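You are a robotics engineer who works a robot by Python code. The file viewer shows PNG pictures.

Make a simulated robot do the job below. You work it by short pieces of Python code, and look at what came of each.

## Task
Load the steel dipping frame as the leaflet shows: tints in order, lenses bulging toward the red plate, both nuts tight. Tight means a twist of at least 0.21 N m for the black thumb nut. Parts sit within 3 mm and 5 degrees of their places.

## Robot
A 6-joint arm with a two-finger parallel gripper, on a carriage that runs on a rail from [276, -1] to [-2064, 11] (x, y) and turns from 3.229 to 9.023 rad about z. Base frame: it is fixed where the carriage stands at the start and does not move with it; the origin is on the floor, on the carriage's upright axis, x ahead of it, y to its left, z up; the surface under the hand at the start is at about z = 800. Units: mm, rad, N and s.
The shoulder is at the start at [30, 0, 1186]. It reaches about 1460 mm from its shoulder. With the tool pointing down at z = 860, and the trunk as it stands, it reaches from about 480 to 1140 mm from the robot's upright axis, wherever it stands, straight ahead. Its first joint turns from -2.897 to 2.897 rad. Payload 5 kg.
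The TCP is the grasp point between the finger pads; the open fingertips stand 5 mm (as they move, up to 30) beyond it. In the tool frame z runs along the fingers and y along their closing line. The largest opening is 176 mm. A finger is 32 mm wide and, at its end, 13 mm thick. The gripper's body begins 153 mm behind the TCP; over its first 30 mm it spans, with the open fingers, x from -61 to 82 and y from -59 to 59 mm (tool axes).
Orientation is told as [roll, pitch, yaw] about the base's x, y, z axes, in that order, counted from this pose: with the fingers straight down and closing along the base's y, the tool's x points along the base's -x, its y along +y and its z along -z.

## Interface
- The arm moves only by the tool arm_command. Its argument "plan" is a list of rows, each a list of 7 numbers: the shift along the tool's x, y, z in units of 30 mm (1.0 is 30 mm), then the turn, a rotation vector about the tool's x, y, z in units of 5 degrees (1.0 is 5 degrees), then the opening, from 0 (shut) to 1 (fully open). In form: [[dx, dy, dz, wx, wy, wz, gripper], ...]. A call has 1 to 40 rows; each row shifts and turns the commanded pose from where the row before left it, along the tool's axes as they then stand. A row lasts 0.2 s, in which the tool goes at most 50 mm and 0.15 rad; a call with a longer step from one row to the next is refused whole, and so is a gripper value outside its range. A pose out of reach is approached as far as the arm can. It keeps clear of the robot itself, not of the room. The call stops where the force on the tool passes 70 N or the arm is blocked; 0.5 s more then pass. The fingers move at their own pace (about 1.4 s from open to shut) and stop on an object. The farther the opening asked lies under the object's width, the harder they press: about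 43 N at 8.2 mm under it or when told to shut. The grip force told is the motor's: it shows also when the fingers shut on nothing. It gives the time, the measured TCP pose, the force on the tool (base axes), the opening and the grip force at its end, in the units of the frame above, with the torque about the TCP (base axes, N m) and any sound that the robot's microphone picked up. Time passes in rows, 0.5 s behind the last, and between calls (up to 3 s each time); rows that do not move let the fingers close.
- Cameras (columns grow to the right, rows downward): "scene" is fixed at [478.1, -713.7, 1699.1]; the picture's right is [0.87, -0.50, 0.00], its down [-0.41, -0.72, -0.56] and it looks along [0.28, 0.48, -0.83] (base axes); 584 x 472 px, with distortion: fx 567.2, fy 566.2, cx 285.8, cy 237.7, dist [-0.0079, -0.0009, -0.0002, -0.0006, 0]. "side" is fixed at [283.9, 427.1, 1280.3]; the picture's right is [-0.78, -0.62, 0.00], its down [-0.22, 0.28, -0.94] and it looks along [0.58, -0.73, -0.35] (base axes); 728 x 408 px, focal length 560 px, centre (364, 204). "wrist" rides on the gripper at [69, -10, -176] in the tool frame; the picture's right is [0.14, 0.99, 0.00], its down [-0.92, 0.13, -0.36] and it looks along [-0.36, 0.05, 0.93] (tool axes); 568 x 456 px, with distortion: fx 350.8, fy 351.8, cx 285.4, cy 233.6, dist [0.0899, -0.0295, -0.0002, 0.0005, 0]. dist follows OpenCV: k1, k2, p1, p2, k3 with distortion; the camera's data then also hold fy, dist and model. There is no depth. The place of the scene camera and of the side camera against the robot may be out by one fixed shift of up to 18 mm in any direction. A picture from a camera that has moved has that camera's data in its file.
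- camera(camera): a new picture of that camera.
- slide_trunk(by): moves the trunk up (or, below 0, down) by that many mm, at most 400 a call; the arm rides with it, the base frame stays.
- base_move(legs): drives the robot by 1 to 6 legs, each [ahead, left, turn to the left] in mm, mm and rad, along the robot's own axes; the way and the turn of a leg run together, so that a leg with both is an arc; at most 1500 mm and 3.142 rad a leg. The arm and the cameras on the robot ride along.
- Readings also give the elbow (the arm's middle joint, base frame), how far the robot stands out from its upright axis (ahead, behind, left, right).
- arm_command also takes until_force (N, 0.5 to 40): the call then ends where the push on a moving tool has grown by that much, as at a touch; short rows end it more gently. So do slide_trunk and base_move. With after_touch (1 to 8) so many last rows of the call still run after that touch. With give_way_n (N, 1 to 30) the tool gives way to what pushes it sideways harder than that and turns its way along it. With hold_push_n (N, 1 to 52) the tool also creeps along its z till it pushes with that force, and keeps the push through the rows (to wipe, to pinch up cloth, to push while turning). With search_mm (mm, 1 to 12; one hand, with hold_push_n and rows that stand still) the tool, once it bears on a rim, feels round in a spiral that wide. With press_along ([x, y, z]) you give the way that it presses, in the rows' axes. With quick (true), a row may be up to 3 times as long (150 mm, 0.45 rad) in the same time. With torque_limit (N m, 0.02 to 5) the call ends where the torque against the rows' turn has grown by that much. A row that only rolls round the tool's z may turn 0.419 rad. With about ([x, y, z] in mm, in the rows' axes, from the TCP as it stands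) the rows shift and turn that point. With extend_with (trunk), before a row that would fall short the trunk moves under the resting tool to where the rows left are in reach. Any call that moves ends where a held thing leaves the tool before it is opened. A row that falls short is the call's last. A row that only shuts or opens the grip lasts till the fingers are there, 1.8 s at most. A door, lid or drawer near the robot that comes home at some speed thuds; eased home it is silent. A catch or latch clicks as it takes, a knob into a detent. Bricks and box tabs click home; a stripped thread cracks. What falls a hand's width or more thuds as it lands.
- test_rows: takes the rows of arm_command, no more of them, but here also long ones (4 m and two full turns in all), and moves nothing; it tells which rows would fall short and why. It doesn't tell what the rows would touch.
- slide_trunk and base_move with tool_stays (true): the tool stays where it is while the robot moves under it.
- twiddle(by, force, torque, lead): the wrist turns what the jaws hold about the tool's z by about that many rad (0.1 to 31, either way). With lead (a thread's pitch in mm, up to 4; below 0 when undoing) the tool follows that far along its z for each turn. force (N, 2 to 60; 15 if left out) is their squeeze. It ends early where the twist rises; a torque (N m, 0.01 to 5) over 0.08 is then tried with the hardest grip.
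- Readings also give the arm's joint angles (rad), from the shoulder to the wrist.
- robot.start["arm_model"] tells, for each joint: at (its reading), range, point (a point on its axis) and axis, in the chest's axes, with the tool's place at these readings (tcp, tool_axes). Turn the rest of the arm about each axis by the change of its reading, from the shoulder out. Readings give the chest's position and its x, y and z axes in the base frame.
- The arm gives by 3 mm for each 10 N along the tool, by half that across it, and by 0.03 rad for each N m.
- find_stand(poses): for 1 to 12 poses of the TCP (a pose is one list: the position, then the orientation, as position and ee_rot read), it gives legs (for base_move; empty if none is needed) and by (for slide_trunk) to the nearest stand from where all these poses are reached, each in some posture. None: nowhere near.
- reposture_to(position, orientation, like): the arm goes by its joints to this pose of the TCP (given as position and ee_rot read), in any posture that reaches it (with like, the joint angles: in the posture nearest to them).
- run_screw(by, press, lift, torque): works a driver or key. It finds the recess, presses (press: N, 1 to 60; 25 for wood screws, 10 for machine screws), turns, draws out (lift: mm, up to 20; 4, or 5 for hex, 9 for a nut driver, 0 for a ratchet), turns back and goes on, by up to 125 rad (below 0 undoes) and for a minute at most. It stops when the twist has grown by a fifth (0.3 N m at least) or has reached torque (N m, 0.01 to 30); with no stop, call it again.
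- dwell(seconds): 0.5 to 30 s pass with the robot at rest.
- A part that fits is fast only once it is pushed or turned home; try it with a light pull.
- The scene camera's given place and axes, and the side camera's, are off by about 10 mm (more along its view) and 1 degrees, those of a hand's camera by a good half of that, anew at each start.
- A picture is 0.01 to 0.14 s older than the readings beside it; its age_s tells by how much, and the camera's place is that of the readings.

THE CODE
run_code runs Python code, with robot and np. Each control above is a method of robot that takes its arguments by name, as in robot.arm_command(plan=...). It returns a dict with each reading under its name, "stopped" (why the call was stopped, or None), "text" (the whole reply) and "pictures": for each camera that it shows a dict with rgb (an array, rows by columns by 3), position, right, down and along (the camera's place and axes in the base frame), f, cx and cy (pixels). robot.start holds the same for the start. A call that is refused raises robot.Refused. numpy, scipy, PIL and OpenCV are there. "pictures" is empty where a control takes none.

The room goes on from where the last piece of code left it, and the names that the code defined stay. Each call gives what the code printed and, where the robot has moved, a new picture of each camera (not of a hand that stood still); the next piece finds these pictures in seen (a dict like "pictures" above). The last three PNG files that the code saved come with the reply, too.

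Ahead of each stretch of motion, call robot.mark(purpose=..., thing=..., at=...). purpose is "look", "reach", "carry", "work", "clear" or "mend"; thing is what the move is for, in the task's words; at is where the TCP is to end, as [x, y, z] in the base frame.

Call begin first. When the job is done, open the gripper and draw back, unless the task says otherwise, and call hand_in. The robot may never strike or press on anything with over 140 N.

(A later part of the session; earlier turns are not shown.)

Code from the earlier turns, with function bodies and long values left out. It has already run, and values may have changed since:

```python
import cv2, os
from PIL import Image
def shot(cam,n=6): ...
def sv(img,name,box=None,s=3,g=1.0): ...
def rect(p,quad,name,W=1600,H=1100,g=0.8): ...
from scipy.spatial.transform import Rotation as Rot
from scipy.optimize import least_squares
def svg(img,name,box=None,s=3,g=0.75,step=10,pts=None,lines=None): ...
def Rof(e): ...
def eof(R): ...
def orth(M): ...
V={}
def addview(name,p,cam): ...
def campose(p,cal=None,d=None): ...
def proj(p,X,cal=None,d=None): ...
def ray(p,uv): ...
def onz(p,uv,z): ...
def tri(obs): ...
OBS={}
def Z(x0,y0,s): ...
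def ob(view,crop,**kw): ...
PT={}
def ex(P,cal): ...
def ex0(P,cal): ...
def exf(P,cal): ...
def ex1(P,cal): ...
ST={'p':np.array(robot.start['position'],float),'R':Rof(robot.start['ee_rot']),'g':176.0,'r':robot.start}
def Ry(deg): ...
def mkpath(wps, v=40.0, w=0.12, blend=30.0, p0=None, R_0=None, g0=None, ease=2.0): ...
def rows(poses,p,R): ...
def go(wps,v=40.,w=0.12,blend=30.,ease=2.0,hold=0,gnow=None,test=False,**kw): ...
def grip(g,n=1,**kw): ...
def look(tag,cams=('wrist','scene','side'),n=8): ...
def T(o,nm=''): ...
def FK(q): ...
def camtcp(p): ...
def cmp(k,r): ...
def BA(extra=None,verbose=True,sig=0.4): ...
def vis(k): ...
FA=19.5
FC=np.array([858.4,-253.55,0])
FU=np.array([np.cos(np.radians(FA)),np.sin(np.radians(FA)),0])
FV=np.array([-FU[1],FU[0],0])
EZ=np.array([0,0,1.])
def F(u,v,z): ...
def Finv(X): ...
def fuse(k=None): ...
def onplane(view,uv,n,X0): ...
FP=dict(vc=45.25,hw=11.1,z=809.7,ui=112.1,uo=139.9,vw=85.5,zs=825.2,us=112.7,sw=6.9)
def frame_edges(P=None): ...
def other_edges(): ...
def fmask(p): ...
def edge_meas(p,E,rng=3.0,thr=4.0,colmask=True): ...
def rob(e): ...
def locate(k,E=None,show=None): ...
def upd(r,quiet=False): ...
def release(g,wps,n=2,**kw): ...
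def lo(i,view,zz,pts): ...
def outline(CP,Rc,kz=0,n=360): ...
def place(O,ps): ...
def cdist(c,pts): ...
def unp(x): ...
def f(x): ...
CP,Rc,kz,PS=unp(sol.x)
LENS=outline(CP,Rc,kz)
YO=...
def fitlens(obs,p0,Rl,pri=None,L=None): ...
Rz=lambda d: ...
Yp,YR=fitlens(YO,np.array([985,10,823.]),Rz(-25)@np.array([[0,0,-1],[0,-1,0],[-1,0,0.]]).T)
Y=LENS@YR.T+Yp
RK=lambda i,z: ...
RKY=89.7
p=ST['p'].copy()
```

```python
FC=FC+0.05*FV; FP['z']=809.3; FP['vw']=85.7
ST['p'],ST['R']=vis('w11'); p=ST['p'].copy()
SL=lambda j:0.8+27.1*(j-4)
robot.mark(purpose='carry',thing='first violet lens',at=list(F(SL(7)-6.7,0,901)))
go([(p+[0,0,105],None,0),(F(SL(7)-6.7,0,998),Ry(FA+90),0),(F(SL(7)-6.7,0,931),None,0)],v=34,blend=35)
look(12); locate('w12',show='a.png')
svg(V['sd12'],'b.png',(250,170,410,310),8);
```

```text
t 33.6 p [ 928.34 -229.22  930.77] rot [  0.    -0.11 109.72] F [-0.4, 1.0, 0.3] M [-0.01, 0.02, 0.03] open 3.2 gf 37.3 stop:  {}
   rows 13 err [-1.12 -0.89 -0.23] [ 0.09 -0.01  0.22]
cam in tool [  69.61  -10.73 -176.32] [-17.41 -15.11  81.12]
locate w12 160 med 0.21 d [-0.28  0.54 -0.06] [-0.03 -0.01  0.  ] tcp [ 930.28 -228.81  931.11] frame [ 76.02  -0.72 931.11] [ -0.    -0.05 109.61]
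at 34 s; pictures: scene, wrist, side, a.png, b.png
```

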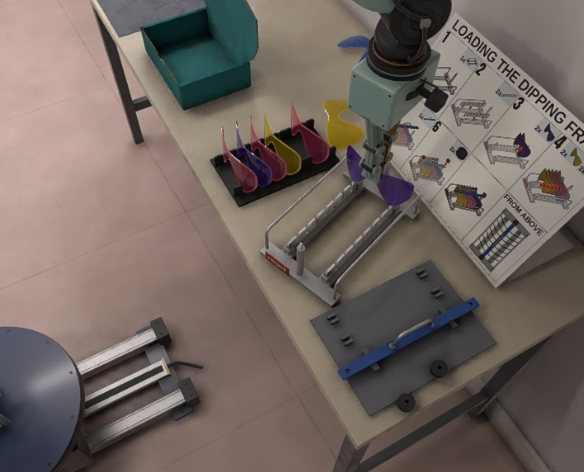

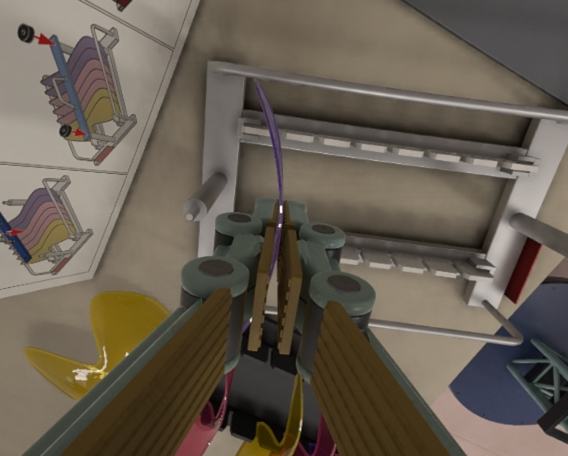

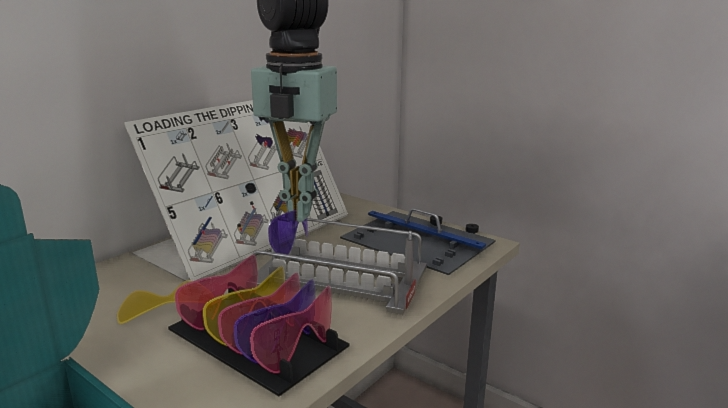

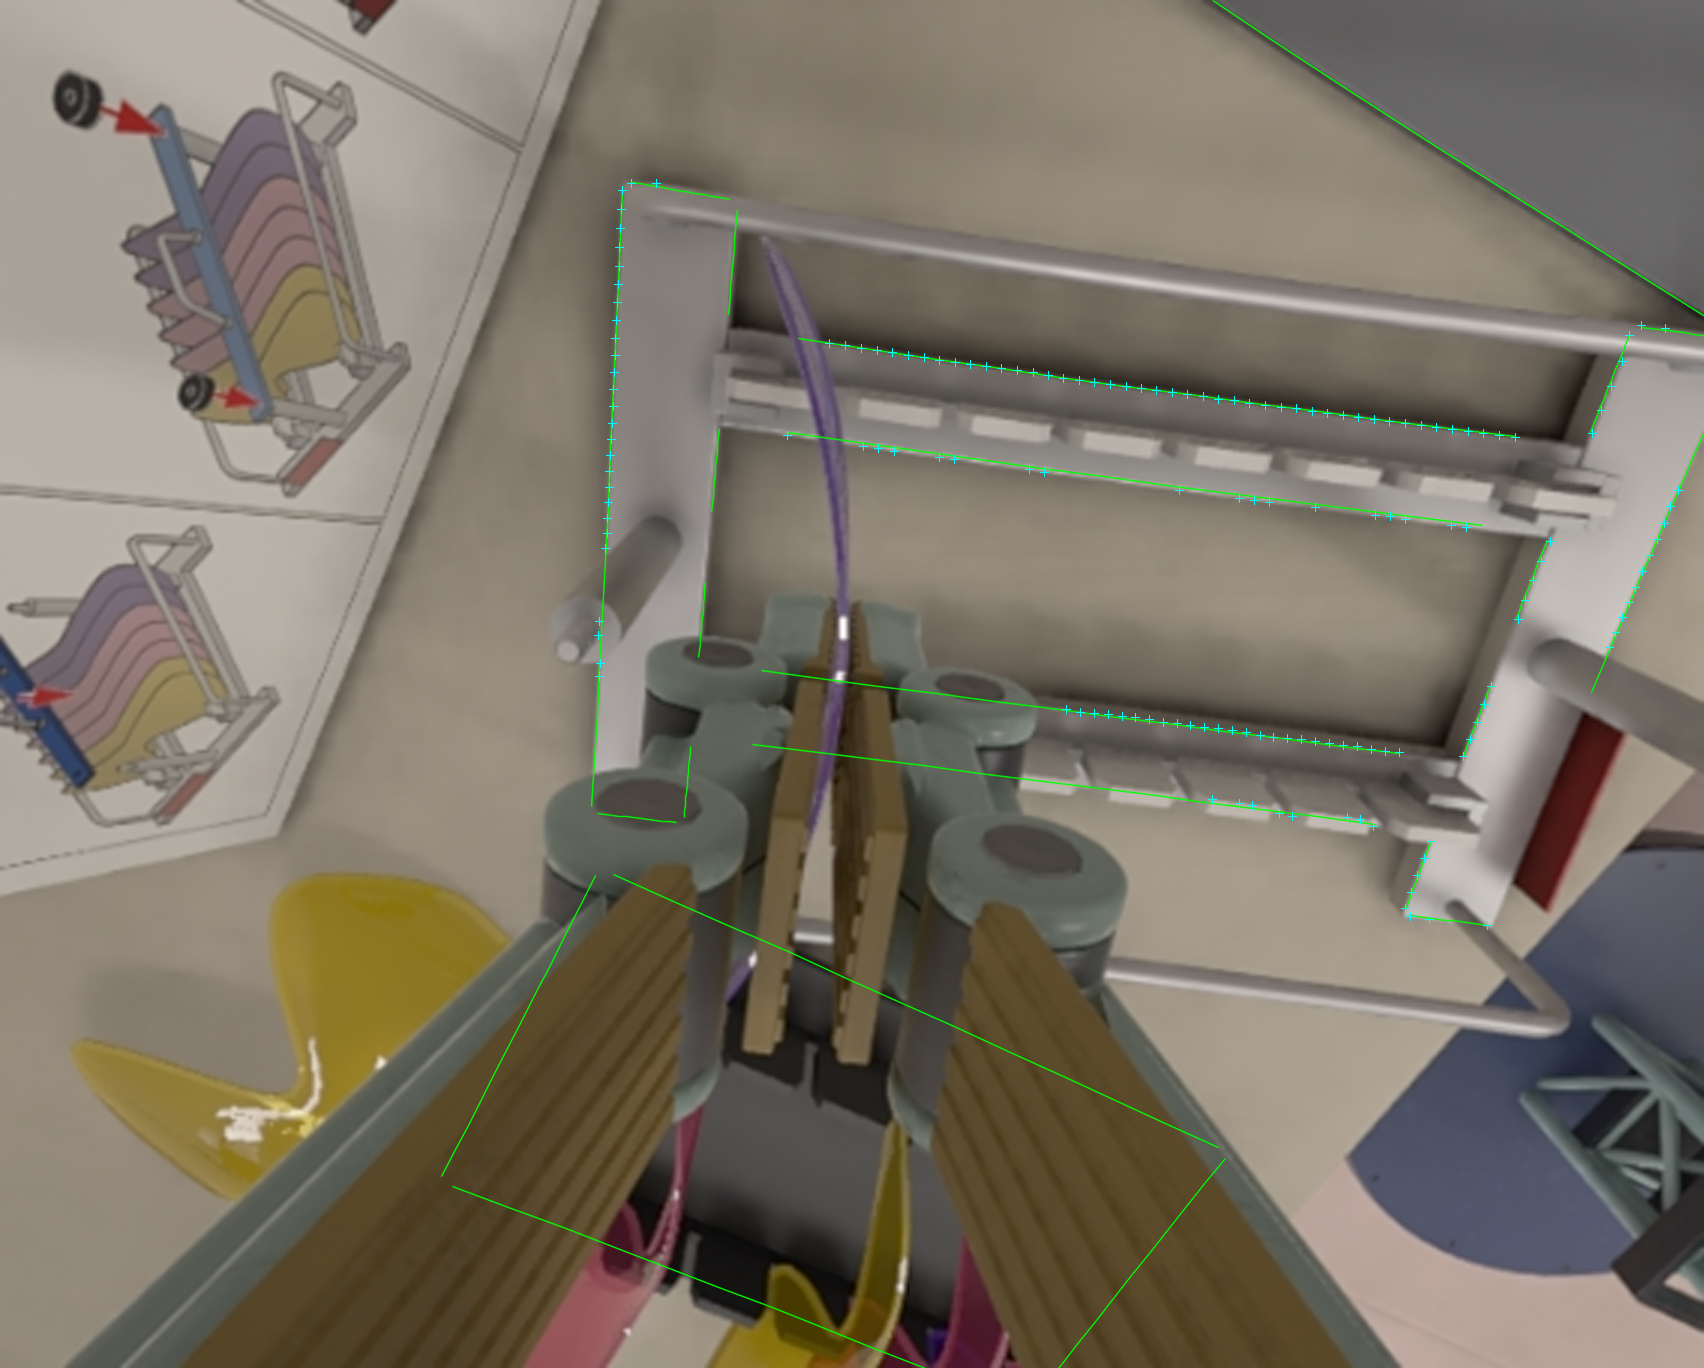

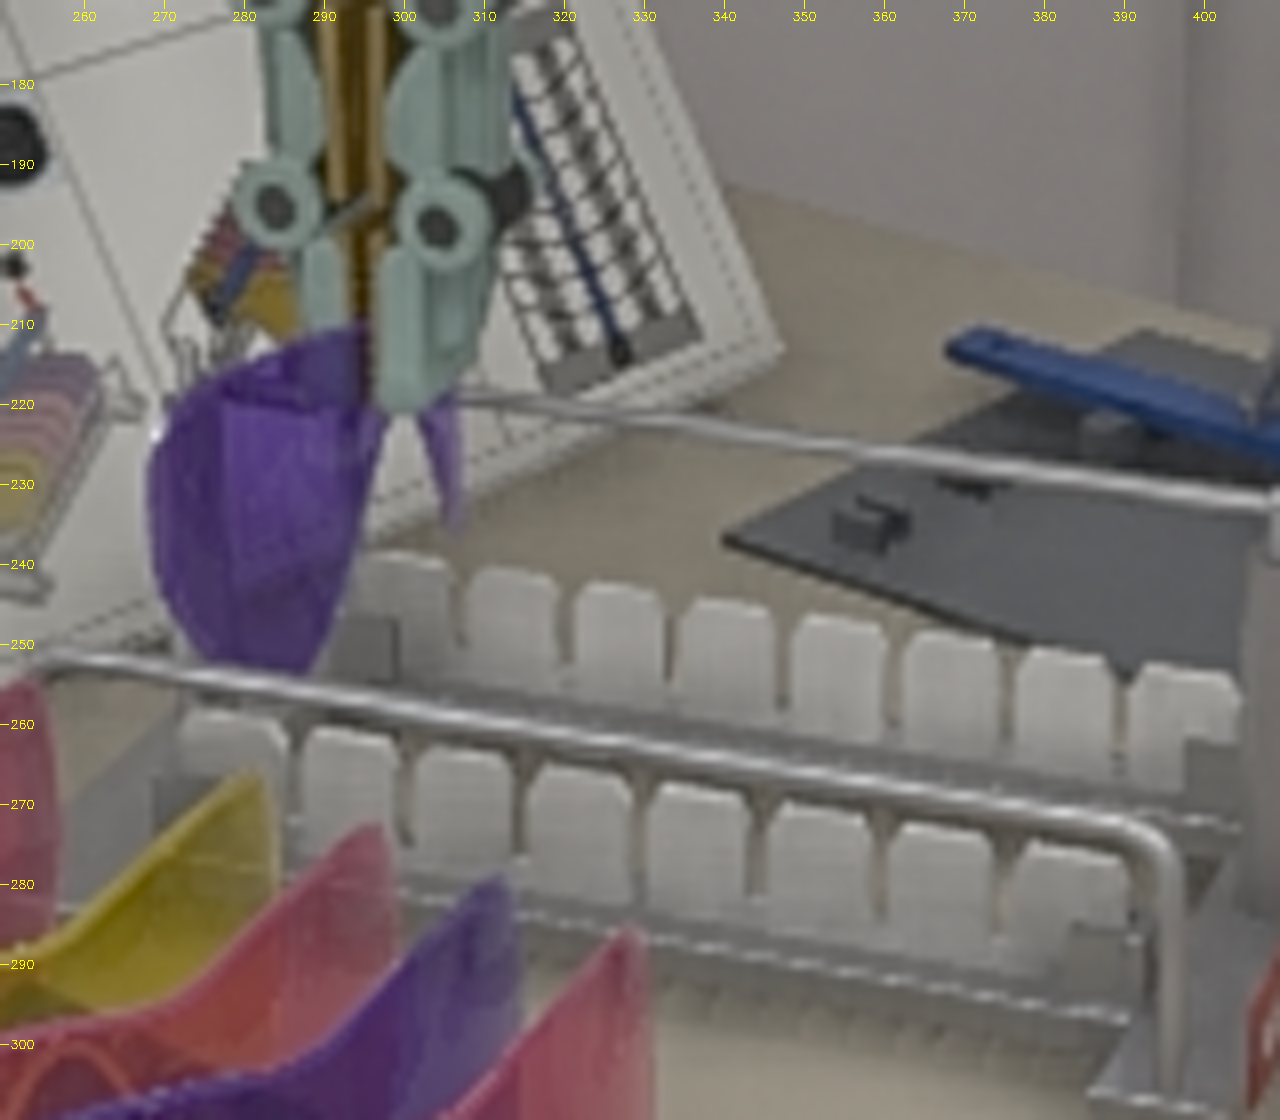

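```python
def ortho(k,z,u0,u1,v0,v1,s=6,marks=(),g=.8):
    uu,vv=np.meshgrid(np.arange(u0,u1,1/s),np.arange(v1,v0,-1/s)); X=FC+uu[...,None]*FU+vv[...,None]*FV+z*EZ
    q=proj(k,X).astype(np.float32); im=cv2.remap(V[k]['rgbf'],q[...,0],q[...,1],cv2.INTER_CUBIC); im=np.ascontiguousarray((255*(np.clip(im,0,255)/255)**g).astype(np.uint8))
    for u,v in marks: cv2.drawMarker(im,(int(round((u-u0)*s)),int(round((v1-v)*s))),(0,255,0),cv2.MARKER_CROSS,11,1)
    return im
mk=[(SL(j),sv_*45.2+e) for j in range(1,8) for sv_ in (1,-1) for e in (5,-5)]
Image.fromarray(np.vstack([ortho('w12',841.3,-120,120,30,60,7,mk),ortho('w12',841.3,-120,120,-60,-30,7,mk)])).save('a.png')
s=Z(250,170,8)
print('R',[Finv(onplane('sd12',s(*q),FV,F(0,-45.2,0)))[0].round(1) for q in [(460,620),(565,630),(669,640),(783,670),(893,690),(1006,700),(1119,720)]])
print('L',[Finv(onplane('sd12',s(*q),FV,F(0,45.2,0)))[0].round(1) for q in [(295,780),(406,800),(520,810),(640,830),(758,850),(880,870),(1004,890)]])
# lens in tool frame
LT_p=np.array([0.4,0.76,11.3]); LT_R=np.array([[0,-1,0],[-1,0,0],[0,0,-1.]]).T
def held(k,L=None):
    p,R=vis(k); return ((LENS if L is None else L)@LT_R.T+LT_p)@R.T+p
Hh=held('w12'); ib=[np.argmin(np.where(LENS[:,2]<-40,abs(LENS[:,1]-y),99)) for y in (45.2,-45.2)]
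print(Finv(Hh[ib]),LENS[ib])
svg(V['w12'],'b.png',(220,60,320,350),5,lines=[proj('w12',Hh)])
a=svg(V['sd12'],None,(255,195,325,275),9,lines=[proj('sd12',Hh)]); b=svg(V['sc12'],None,(340,135,425,215),9,lines=[proj('sc12',Hh)]); Image.fromarray(np.hstack([a,b])).save('c.png')
```

```text
R [np.float64(82.2), np.float64(55.4), np.float64(29.2), np.float64(1.0), np.float64(-25.9), np.float64(-53.0), np.float64(-79.7)]
L [np.float64(81.4), np.float64(55.0), np.float64(28.2), np.float64(0.5), np.float64(-26.3), np.float64(-53.5), np.float64(-80.7)]
[[ 82.42  43.65 847.94]
 [ 82.59 -45.72 847.86]] [[  7.24  44.69 -71.91]
 [  7.24 -44.69 -71.91]]
at 34 s; pictures: a.png, b.png, c.png
```

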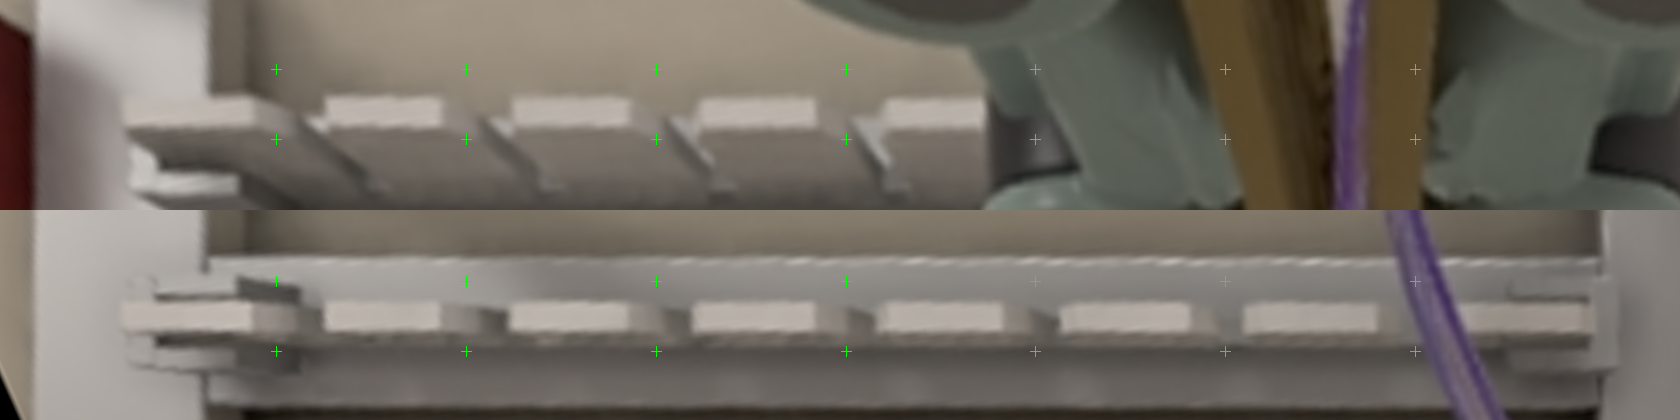

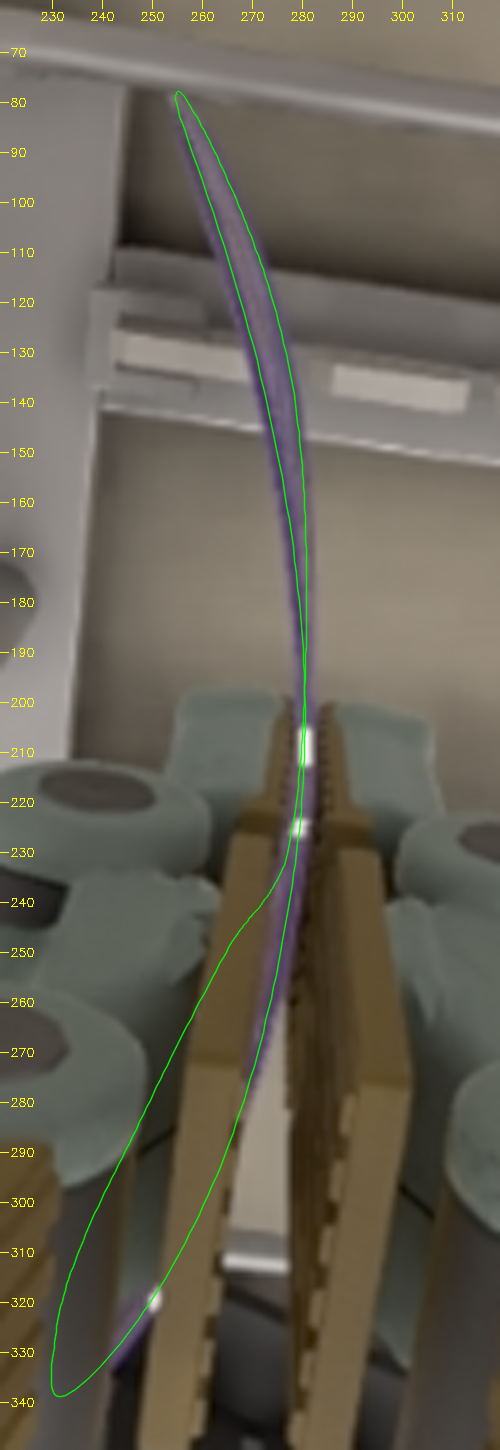

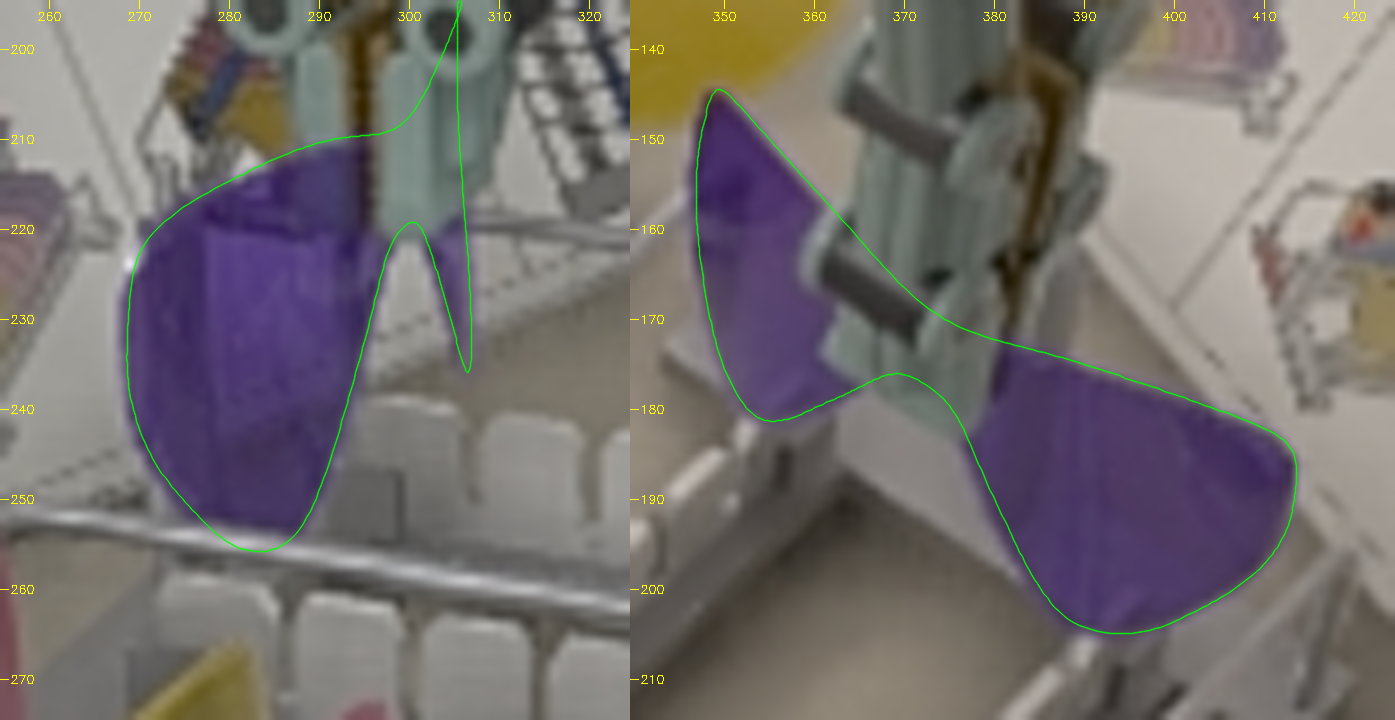

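```python
SL=lambda j:0.85+27.0*(j-4)
def lower(k,j,zt=816.5,f=3.0):
    ST['p'],ST['R']=vis(k); p=ST['p'].copy(); b=Finv(held(k)[ib]); m=b.mean(0)
    d=(SL(j)-0.2-m[0])*FU-m[1]*FV; print('lobes',b.ravel(),'shift',d@FU,d@FV)
    go([(p+d+[0,0,-3],None,0),(p+d+[0,0,zt-m[2]],None,0)],v=4,blend=1.5,ease=2,until_force=f)
lower('w12',7)
look(13); locate('w13'); print(Finv(held('w13')[ib]))
Hh=held('w13')
def both(n,name,Hh,sc=8):
    ims=[]
    for c in ('sd','sc'):
        k=c+str(n); q=proj(k,Hh); m=q.mean(0).astype(int); ims.append(svg(V[k],None,(m[0]-45,m[1]-42,m[0]+45,m[1]+42),sc,lines=[q]))
    Image.fromarray(np.hstack(ims)).save(name)
both(13,'a.png',Hh)
```

```text
lobes [ 82.42  43.65 847.94  82.59 -45.72 847.86] shift -0.8585505230600035 1.0355932026262913
t 36.4 p [ 926.93 -228.52  900.34] rot [  0.    -0.11 109.72] F [0.6, 0.2, 0.5] M [-0.02, -0.02, 0.03] open 3.2 gf 37.6 stop: stopped in row 10: the force on the tool changed by as much as was ask {}
   rows 10 err [-2.19 -0.41  0.63] [ 0.04 -0.02  0.11]
cam in tool [  68.76   -9.55 -175.95] [-17.44 -15.3   81.06]
locate w13 107 med 0.18 d [-0.95 -1.2  -0.99] [ 0.01 -0.02  0.02] tcp [ 929.19 -228.71  900.66] frame [ 75.02  -0.27 900.66] [ -0.11  -0.16 109.61]
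[[ 81.58  44.26 817.59]
 [ 81.75 -45.11 817.34]]
at 36 s; pictures: scene, wrist, side, a.png
```

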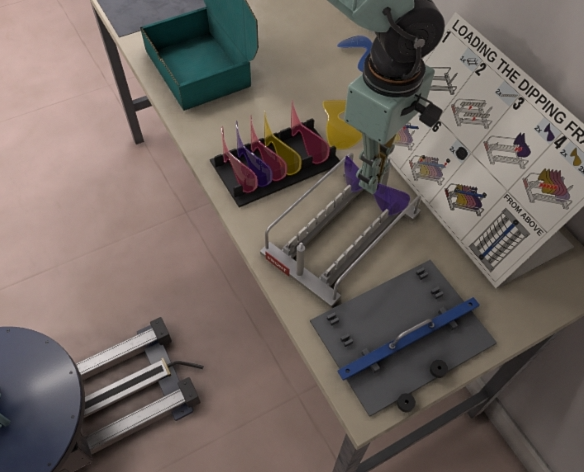

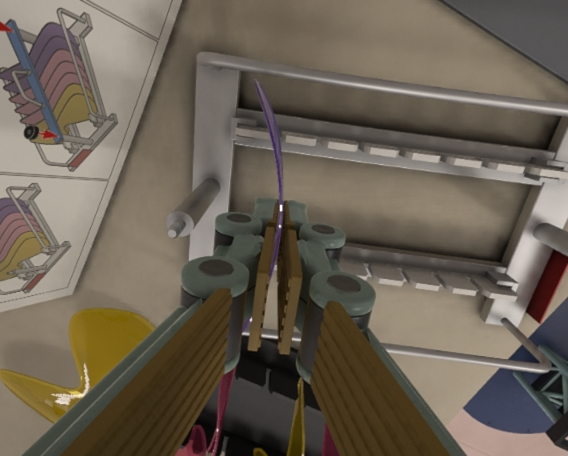

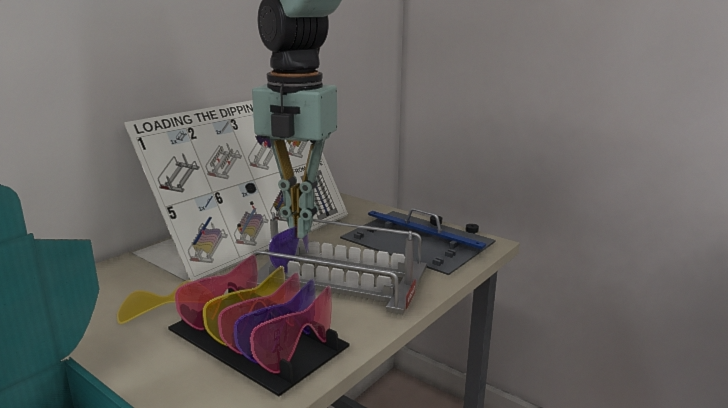

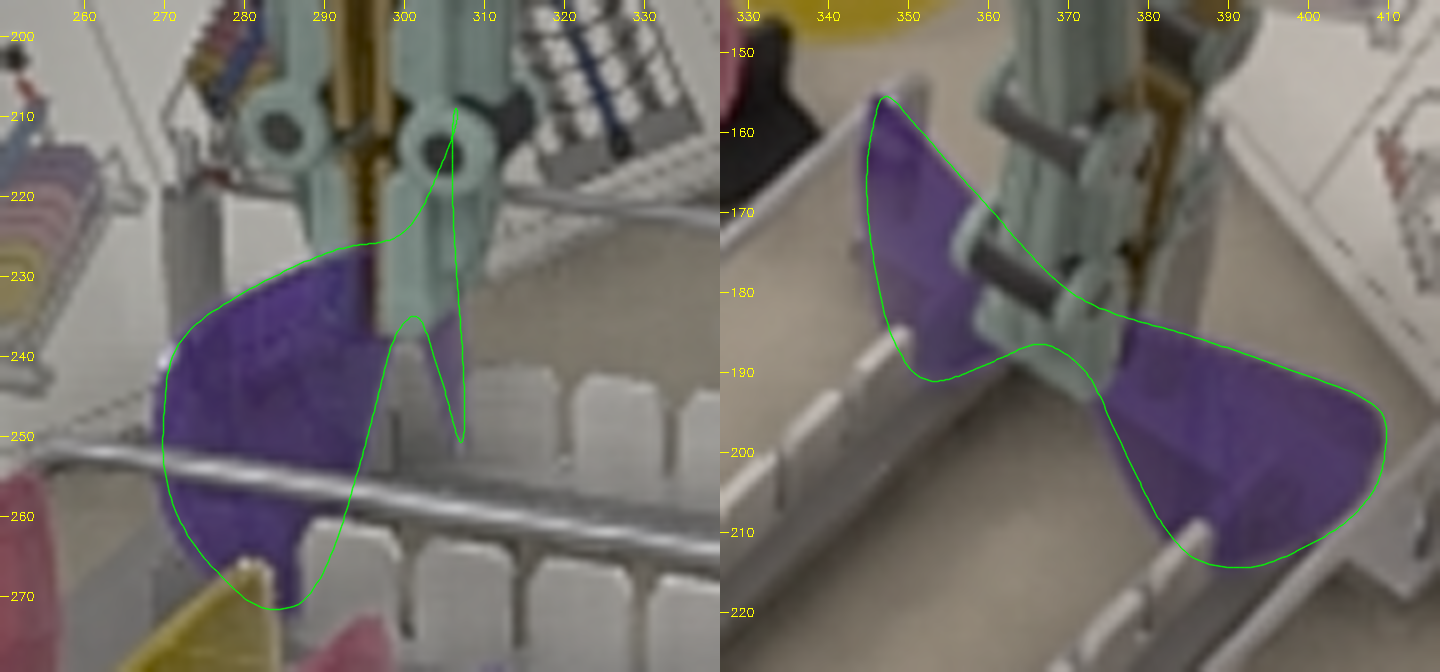

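```python
N=[13]
def fetch(i,j,name,prev):
    robot.mark(purpose='clear',thing=prev,at=list(ST['p']))
    p1=ST['p'].copy(); grip(12); p=ST['p']=(ST['p']+p1)/2
    robot.mark(purpose='reach',thing=name,at=list(RK(i,894)))
    o=np.array([-.6,0,0])
    go([(np.r_[p[:2],948],None,12),(RK(i,948)+o,Ry(RKY),16),(RK(i,894)+o,None,16)],v=32,blend=22,ease=3)
    assert np.linalg.norm(ST['r']['contact_force'])<3 and abs(ST['p'][0]-RK(i,0)[0])<2.5
    p1=ST['p'].copy(); grip(0); assert 2<ST['r']['opening']<5
    N[0]+=1; look(N[0]); k='w%d'%N[0]; p,R=locate(k); ST['p'],ST['R']=p,R
    LT_p[0]=(R.T@(PS[i][:3]+[0,.5,0]-p))[0]; LT_p[2]=p[2]-882.0; print('in hand',LT_p)
    u=SL(j)-6.9
    robot.mark(purpose='carry',thing=name,at=list(F(u,0,901)))
    go([(np.r_[p[:2],1003],None,0),(F(u,LT_p[0],1005),Ry(FA+90),0),(F(u,LT_p[0],931),None,0)],v=34,blend=30)
    N[0]+=1; look(N[0]); k='w%d'%N[0]; locate(k); Hh=held(k); print(Finv(Hh[ib]),SL(j)); both(N[0],'a.png',Hh)
    svg(V[k],'b.png',(160,50,400,350),3,lines=[proj(k,Hh)],pts=[proj(k,F(SL(j),-45.2+e,841.3)) for e in (-6,6)])
fetch(1,6,'second violet lens','first violet lens')
```

```text
t 37.2 p [ 927.05 -228.56  900.34] rot [  0.    -0.11 109.72] F [-0.6, 0.0, -0.9] M [0.02, 0.03, -0.03] open 11.9 gf 0.1 stop:  {'mean force': [-0.02, 0.08, 0.33]}
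t 40.5 p [761.18 -33.83 896.03] rot [ 0.   0.  89.9] F [0.4, 0.2, 0.3] M [0.06, -0.02, -0.03] open 15.1 gf 0.1 stop:  {}
   rows 14 err [0.08 0.47 2.03] [ 0.06 -0.05  0.22]
t 41.2 p [761.13 -33.73 895.93] rot [ 0.   -0.11 89.9 ] F [-0.8, -0.7, -0.1] M [0.0, 0.03, 0.02] open 2.9 gf 37.4 stop:  {'mean force': [0.03, 0.1, 0.33]}
cam in tool [  68.51   -8.88 -175.53] [-17.54 -15.15  81.04]
locate w14 67 med 0.13 d [-1.44 -0.94  1.03] [ 0.03 -0.02  0.  ] tcp [762.37 -33.55 894.  ] frame [-17.09 239.38 894.  ] [ 0.01 -0.17 89.83]
in hand [ 0.37  0.76 12.  ]
t 44.7 p [ 903.1  -238.57  932.34] rot [ -0.11   0.   109.32] F [0.6, 0.9, -0.7] M [0.03, 0.01, -0.02] open 2.9 gf 37.3 stop:  {}
   rows 15 err [-0.36 -1.42  1.34] [ 0.04 -0.11 -0.19]
cam in tool [  69.13   -9.82 -175.95] [-17.52 -15.18  80.97]
locate w15 160 med 0.19 d [-0.65  0.59 -0.26] [-0.02 -0.02  0.03] tcp [ 904.16 -237.6   932.65] frame [ 48.46  -0.29 932.65] [ -0.09  -0.09 109.31]
[[ 55.22  44.13 848.82]
 [ 54.92 -45.24 848.68]] 54.85
at 45 s; pictures: scene, wrist, side, a.png, b.png
```

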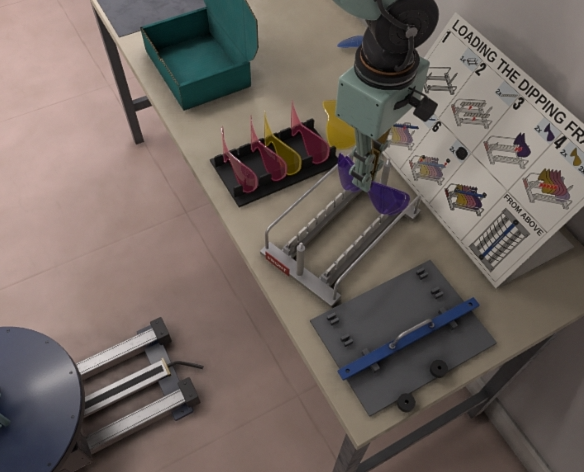

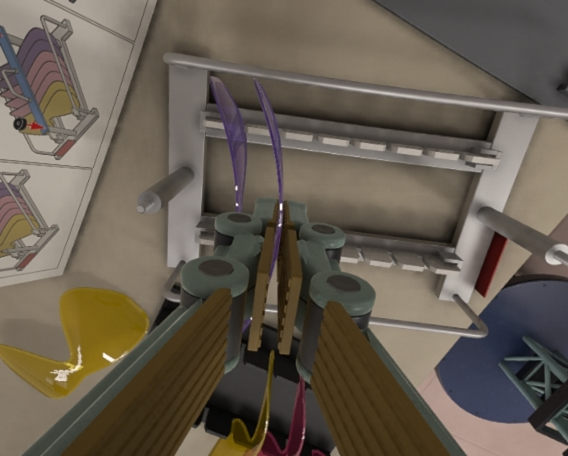

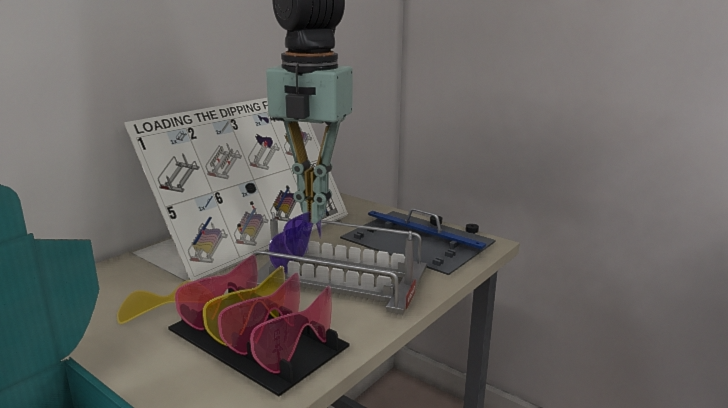

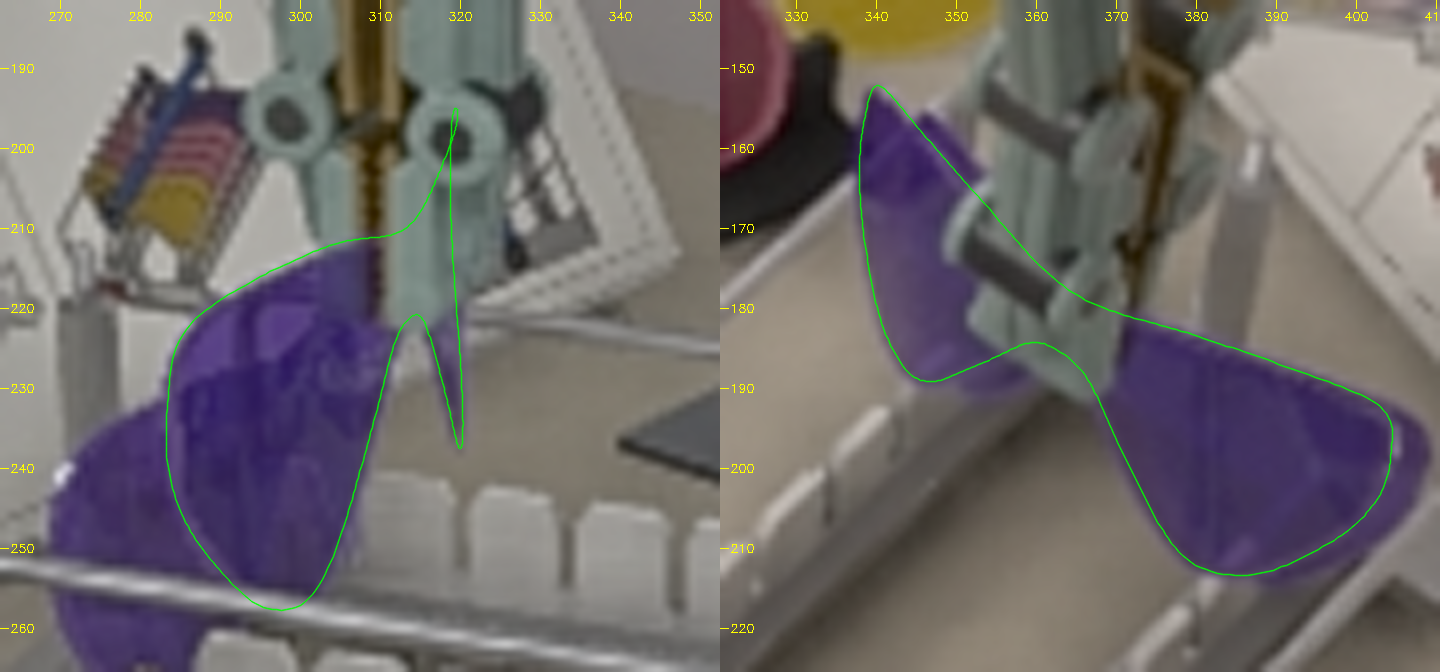

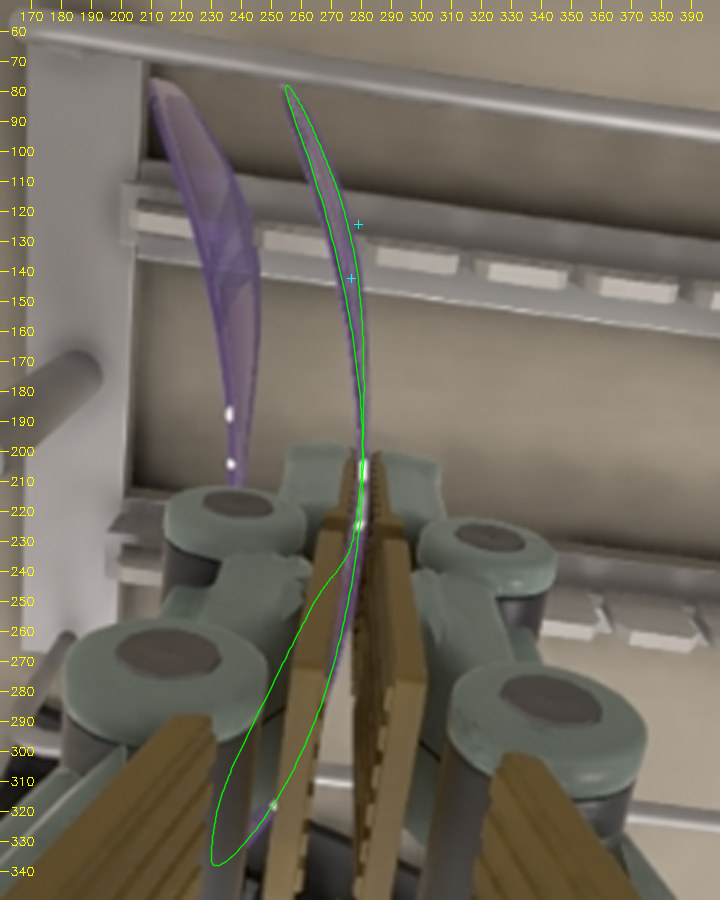

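```python
def seat(j):
    lower('w%d'%N[0],j,zt=816.0)
    N[0]+=1; look(N[0]); k='w%d'%N[0]; locate(k); Hh=held(k); b=Finv(Hh[ib]); print(b.ravel(),SL(j)); both(N[0],'c.png',Hh,6)
    return b[:,2].mean()<819.5 and abs(b[:,0].mean()-SL(j))<1.6 and abs(b[:,1].mean())<1.5
ok=seat(6); print(ok)
```

```text
lobes [ 55.22  44.13 848.82  54.92 -45.24 848.68] shift -0.4178802646884136 0.5550214241233213
t 47.6 p [ 901.53 -236.27  900.79] rot [ -0.11  -0.11 109.32] F [-0.8, -0.6, 0.3] M [0.01, 0.06, 0.01] open 2.9 gf 37.5 stop: stopped in row 11: the force on the tool changed by as much as was ask {}
   rows 11 err [-2.06  0.95  0.89] [ 0.01 -0.01  0.04]
cam in tool [  69.52   -9.48 -176.41] [-17.44 -15.15  81.02]
locate w16 155 med 0.22 d [-0.49  0.05 -0.35] [-0.   -0.01  0.02] tcp [ 902.68 -236.55  901.33] frame [ 47.42   1.2  901.33] [ -0.1   -0.09 109.32]
[ 54.19  45.62 817.5   53.9  -43.75 817.37] 54.85
True
at 48 s; pictures: scene, wrist, side, c.png
```

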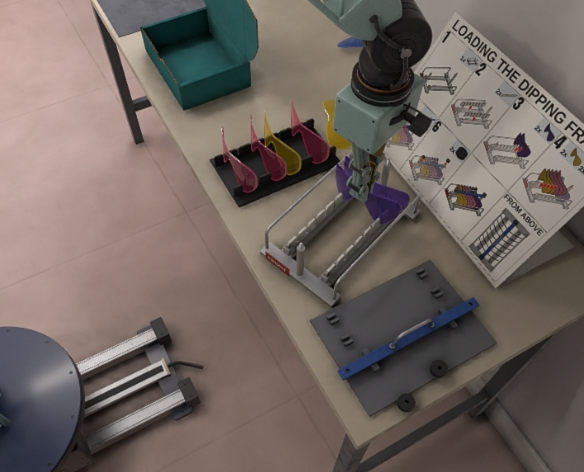

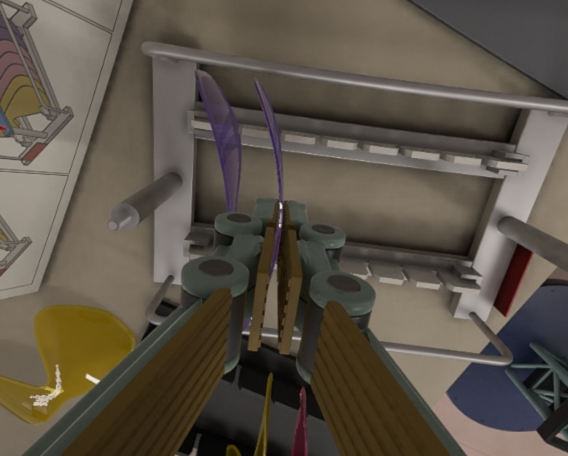

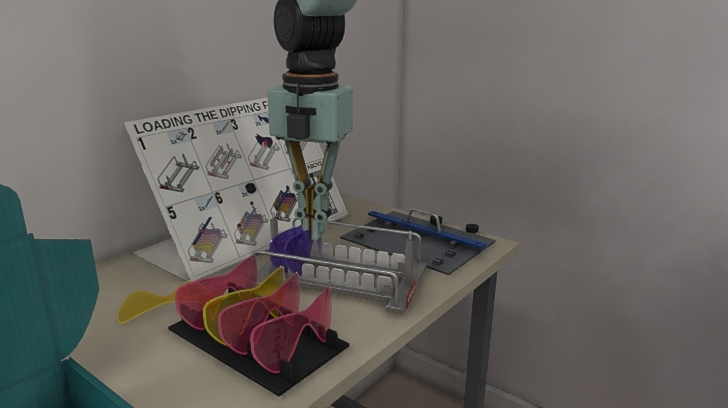

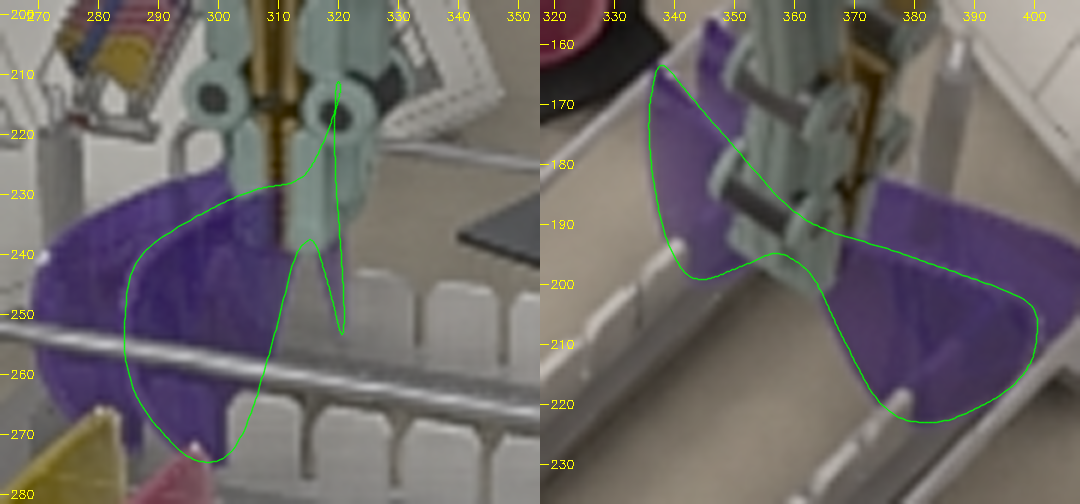

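```python
fetch(5,5,'first pink lens','second violet lens')
```

```text
t 48.1 p [ 901.53 -236.27  900.74] rot [ -0.11  -0.11 109.32] F [-0.1, 0.3, -0.2] M [0.0, 0.02, 0.0] open 11.7 gf 0.1 stop:  {'mean force': [-0.35, 0.23, -0.3]}
t 50.9 p [890.23 -35.72 894.01] rot [ 0.17  0.23 90.01] F [0.6, 0.4, 0.7] M [0.03, 0.01, -0.02] open 14.7 gf 0.1 stop:  {}
   rows 12 err [ 0.73 -0.62  0.01] [-0.24  0.19  0.33]
t 52.1 p [889.12 -36.4  893.13] rot [ 0.57  0.17 90.18] F [-1.6, 0.1, 0.1] M [0.05, 0.15, 0.14] open 3.4 gf 37.2 stop:  {'mean force': [-0.62, 0.22, -0.13]}
cam in tool [  69.06   -9.31 -175.72] [-17.39 -15.3   80.98]
locate w17 80 med 0.13 d [-1.19 -0.44  0.67] [ 0.02 -0.08  0.04] tcp [891.26 -36.38 891.89] frame [103.47 193.69 891.89] [ 0.35  0.15 90.13]
in hand [-1.85  0.76  9.89]
t 55.4 p [ 876.58 -249.77  932.58] rot [ -0.23   0.34 109.26] F [-0.3, 1.3, -0.6] M [0.01, -0.02, 0.01] open 3.4 gf 37.5 stop:  {}
   rows 14 err [-2.17 -1.52  1.58] [-0.23 -0.3  -0.25]
cam in tool [  68.44  -10.58 -175.61] [-17.55 -15.22  81.12]
locate w18 167 med 0.18 d [-0.22  0.   -1.01] [0.01 0.   0.  ] tcp [ 878.14 -248.78  933.05] frame [ 20.2   -2.14 933.05] [ -0.15   0.23 109.12]
[[ 27.19  44.03 851.08]
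 [ 26.61 -45.34 851.43]] 27.85
at 55 s; pictures: scene, wrist, side, a.png, b.png
```

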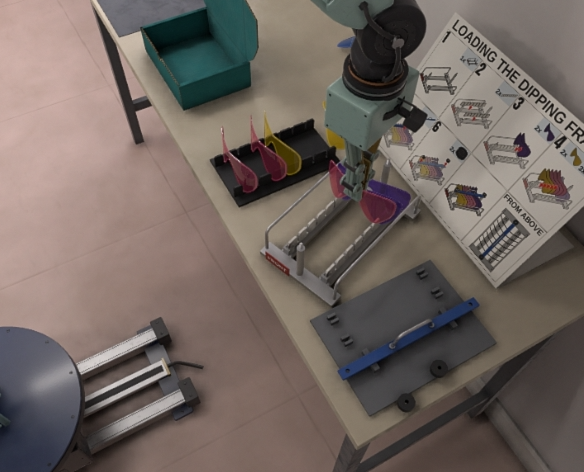

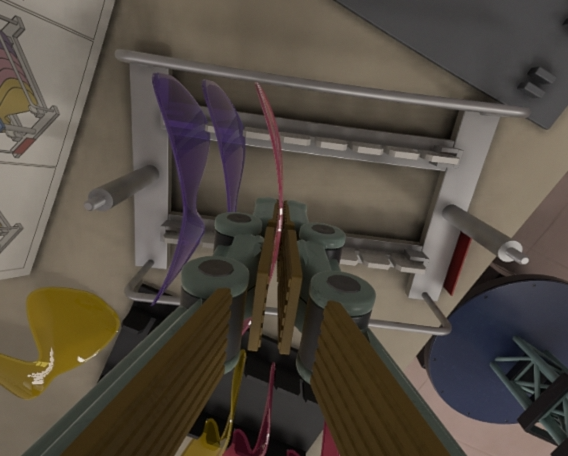

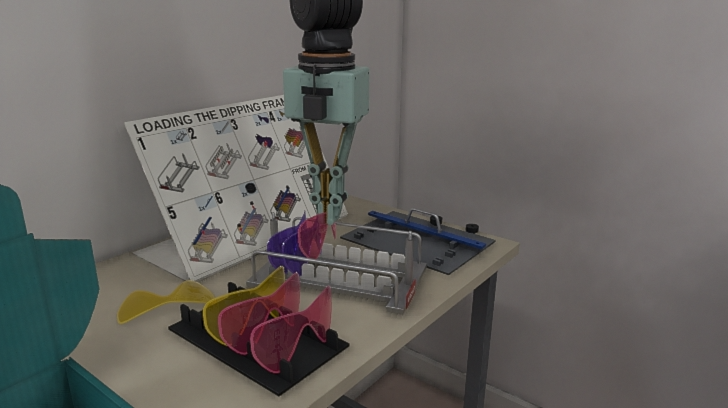

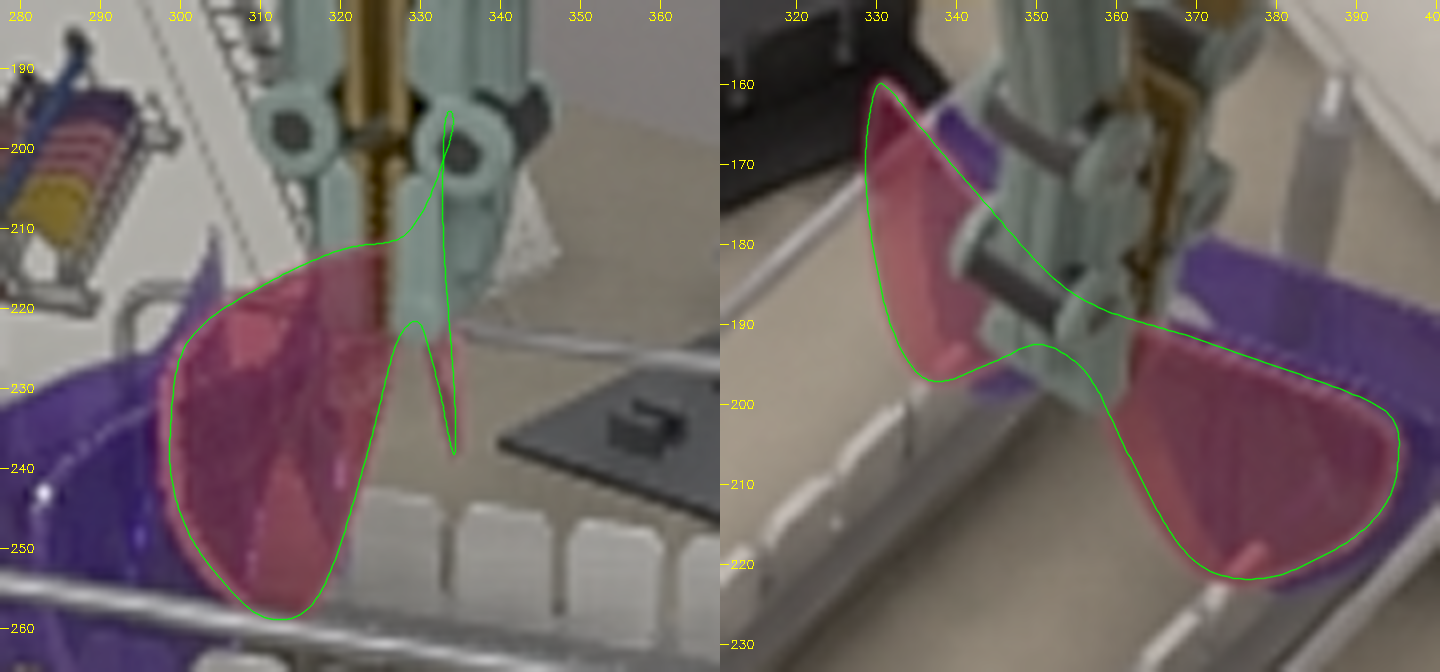

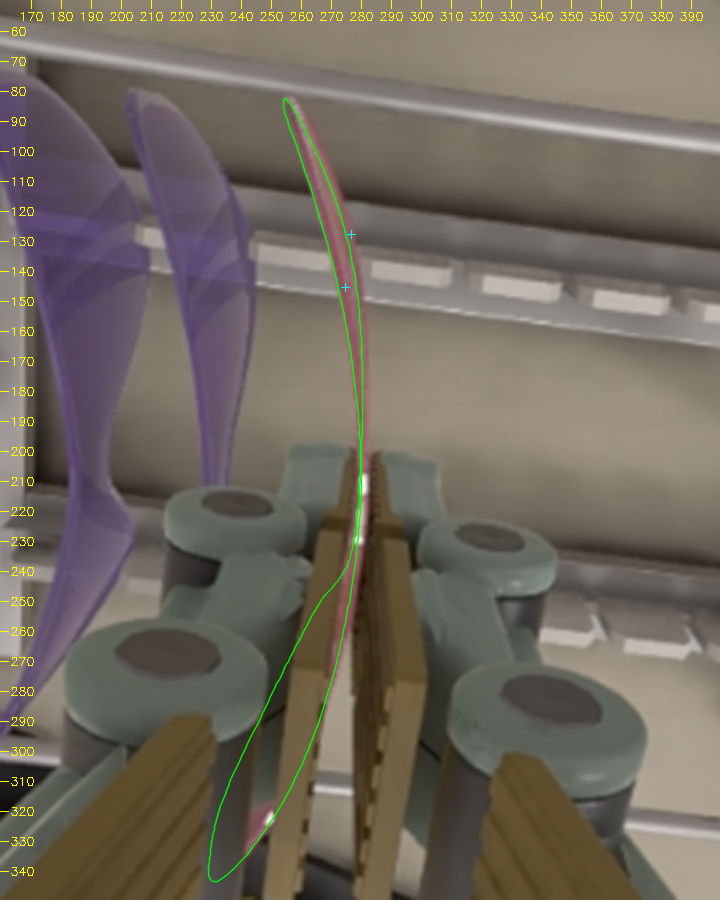

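```python
def held(k,L=None):
    p,R=vis(k); Q=LT_R@Rz(np.degrees(LT_p[0]/Rc)); return ((LENS if L is None else L)@Q.T+LT_p)@R.T+p
def lower(k,j,zt=816.5,f=3.0):
    ST['p'],ST['R']=vis(k); p=ST['p'].copy(); b=Finv(held(k)[ib]); m=b.mean(0)
    d=(SL(j)-0.2-m[0])*FU*.85-(m[1]+.4)*FV*.8; dy=np.degrees((b[0,0]-b[1,0]+0.4)/89.4); print('lobes',b.ravel(),'shift',d@FU,d@FV,dy)
    go([(p+d+[0,0,-5],Rz(dy)@ST['R'],0),(p+d+[0,0,zt-m[2]],None,0)],v=4,blend=1.5,ease=2,until_force=f)
print(seat(5))
```

```text
lobes [ 27.79  43.93 851.08  26.02 -45.43 851.43] shift 0.6366777794995719 0.2804942614735824 1.391810194078012
t 58.1 p [ 876.27 -247.61  899.14] rot [ -0.11   0.34 110.24] F [0.9, 0.1, -0.7] M [0.02, 0.0, 0.01] open 3.4 gf 37.2 stop: stopped in row 11: the force on the tool changed by as much as was ask {}
   rows 11 err [-2.37  0.69  1.35] [-0.06 -0.04 -0.29]
cam in tool [  70.26  -10.25 -175.47] [-17.53 -15.35  81.04]
locate w19 140 med 0.17 d [ 0.19 -0.13 -0.95] [ 0.01  0.02 -0.01] tcp [ 877.92 -248.4   899.45] frame [ 20.12  -1.71 899.45] [ -0.19   0.13 110.19]
[ 26.91  44.63 817.57  26.8  -44.75 817.77] 27.85
True
at 58 s; pictures: scene, wrist, side, c.png
```

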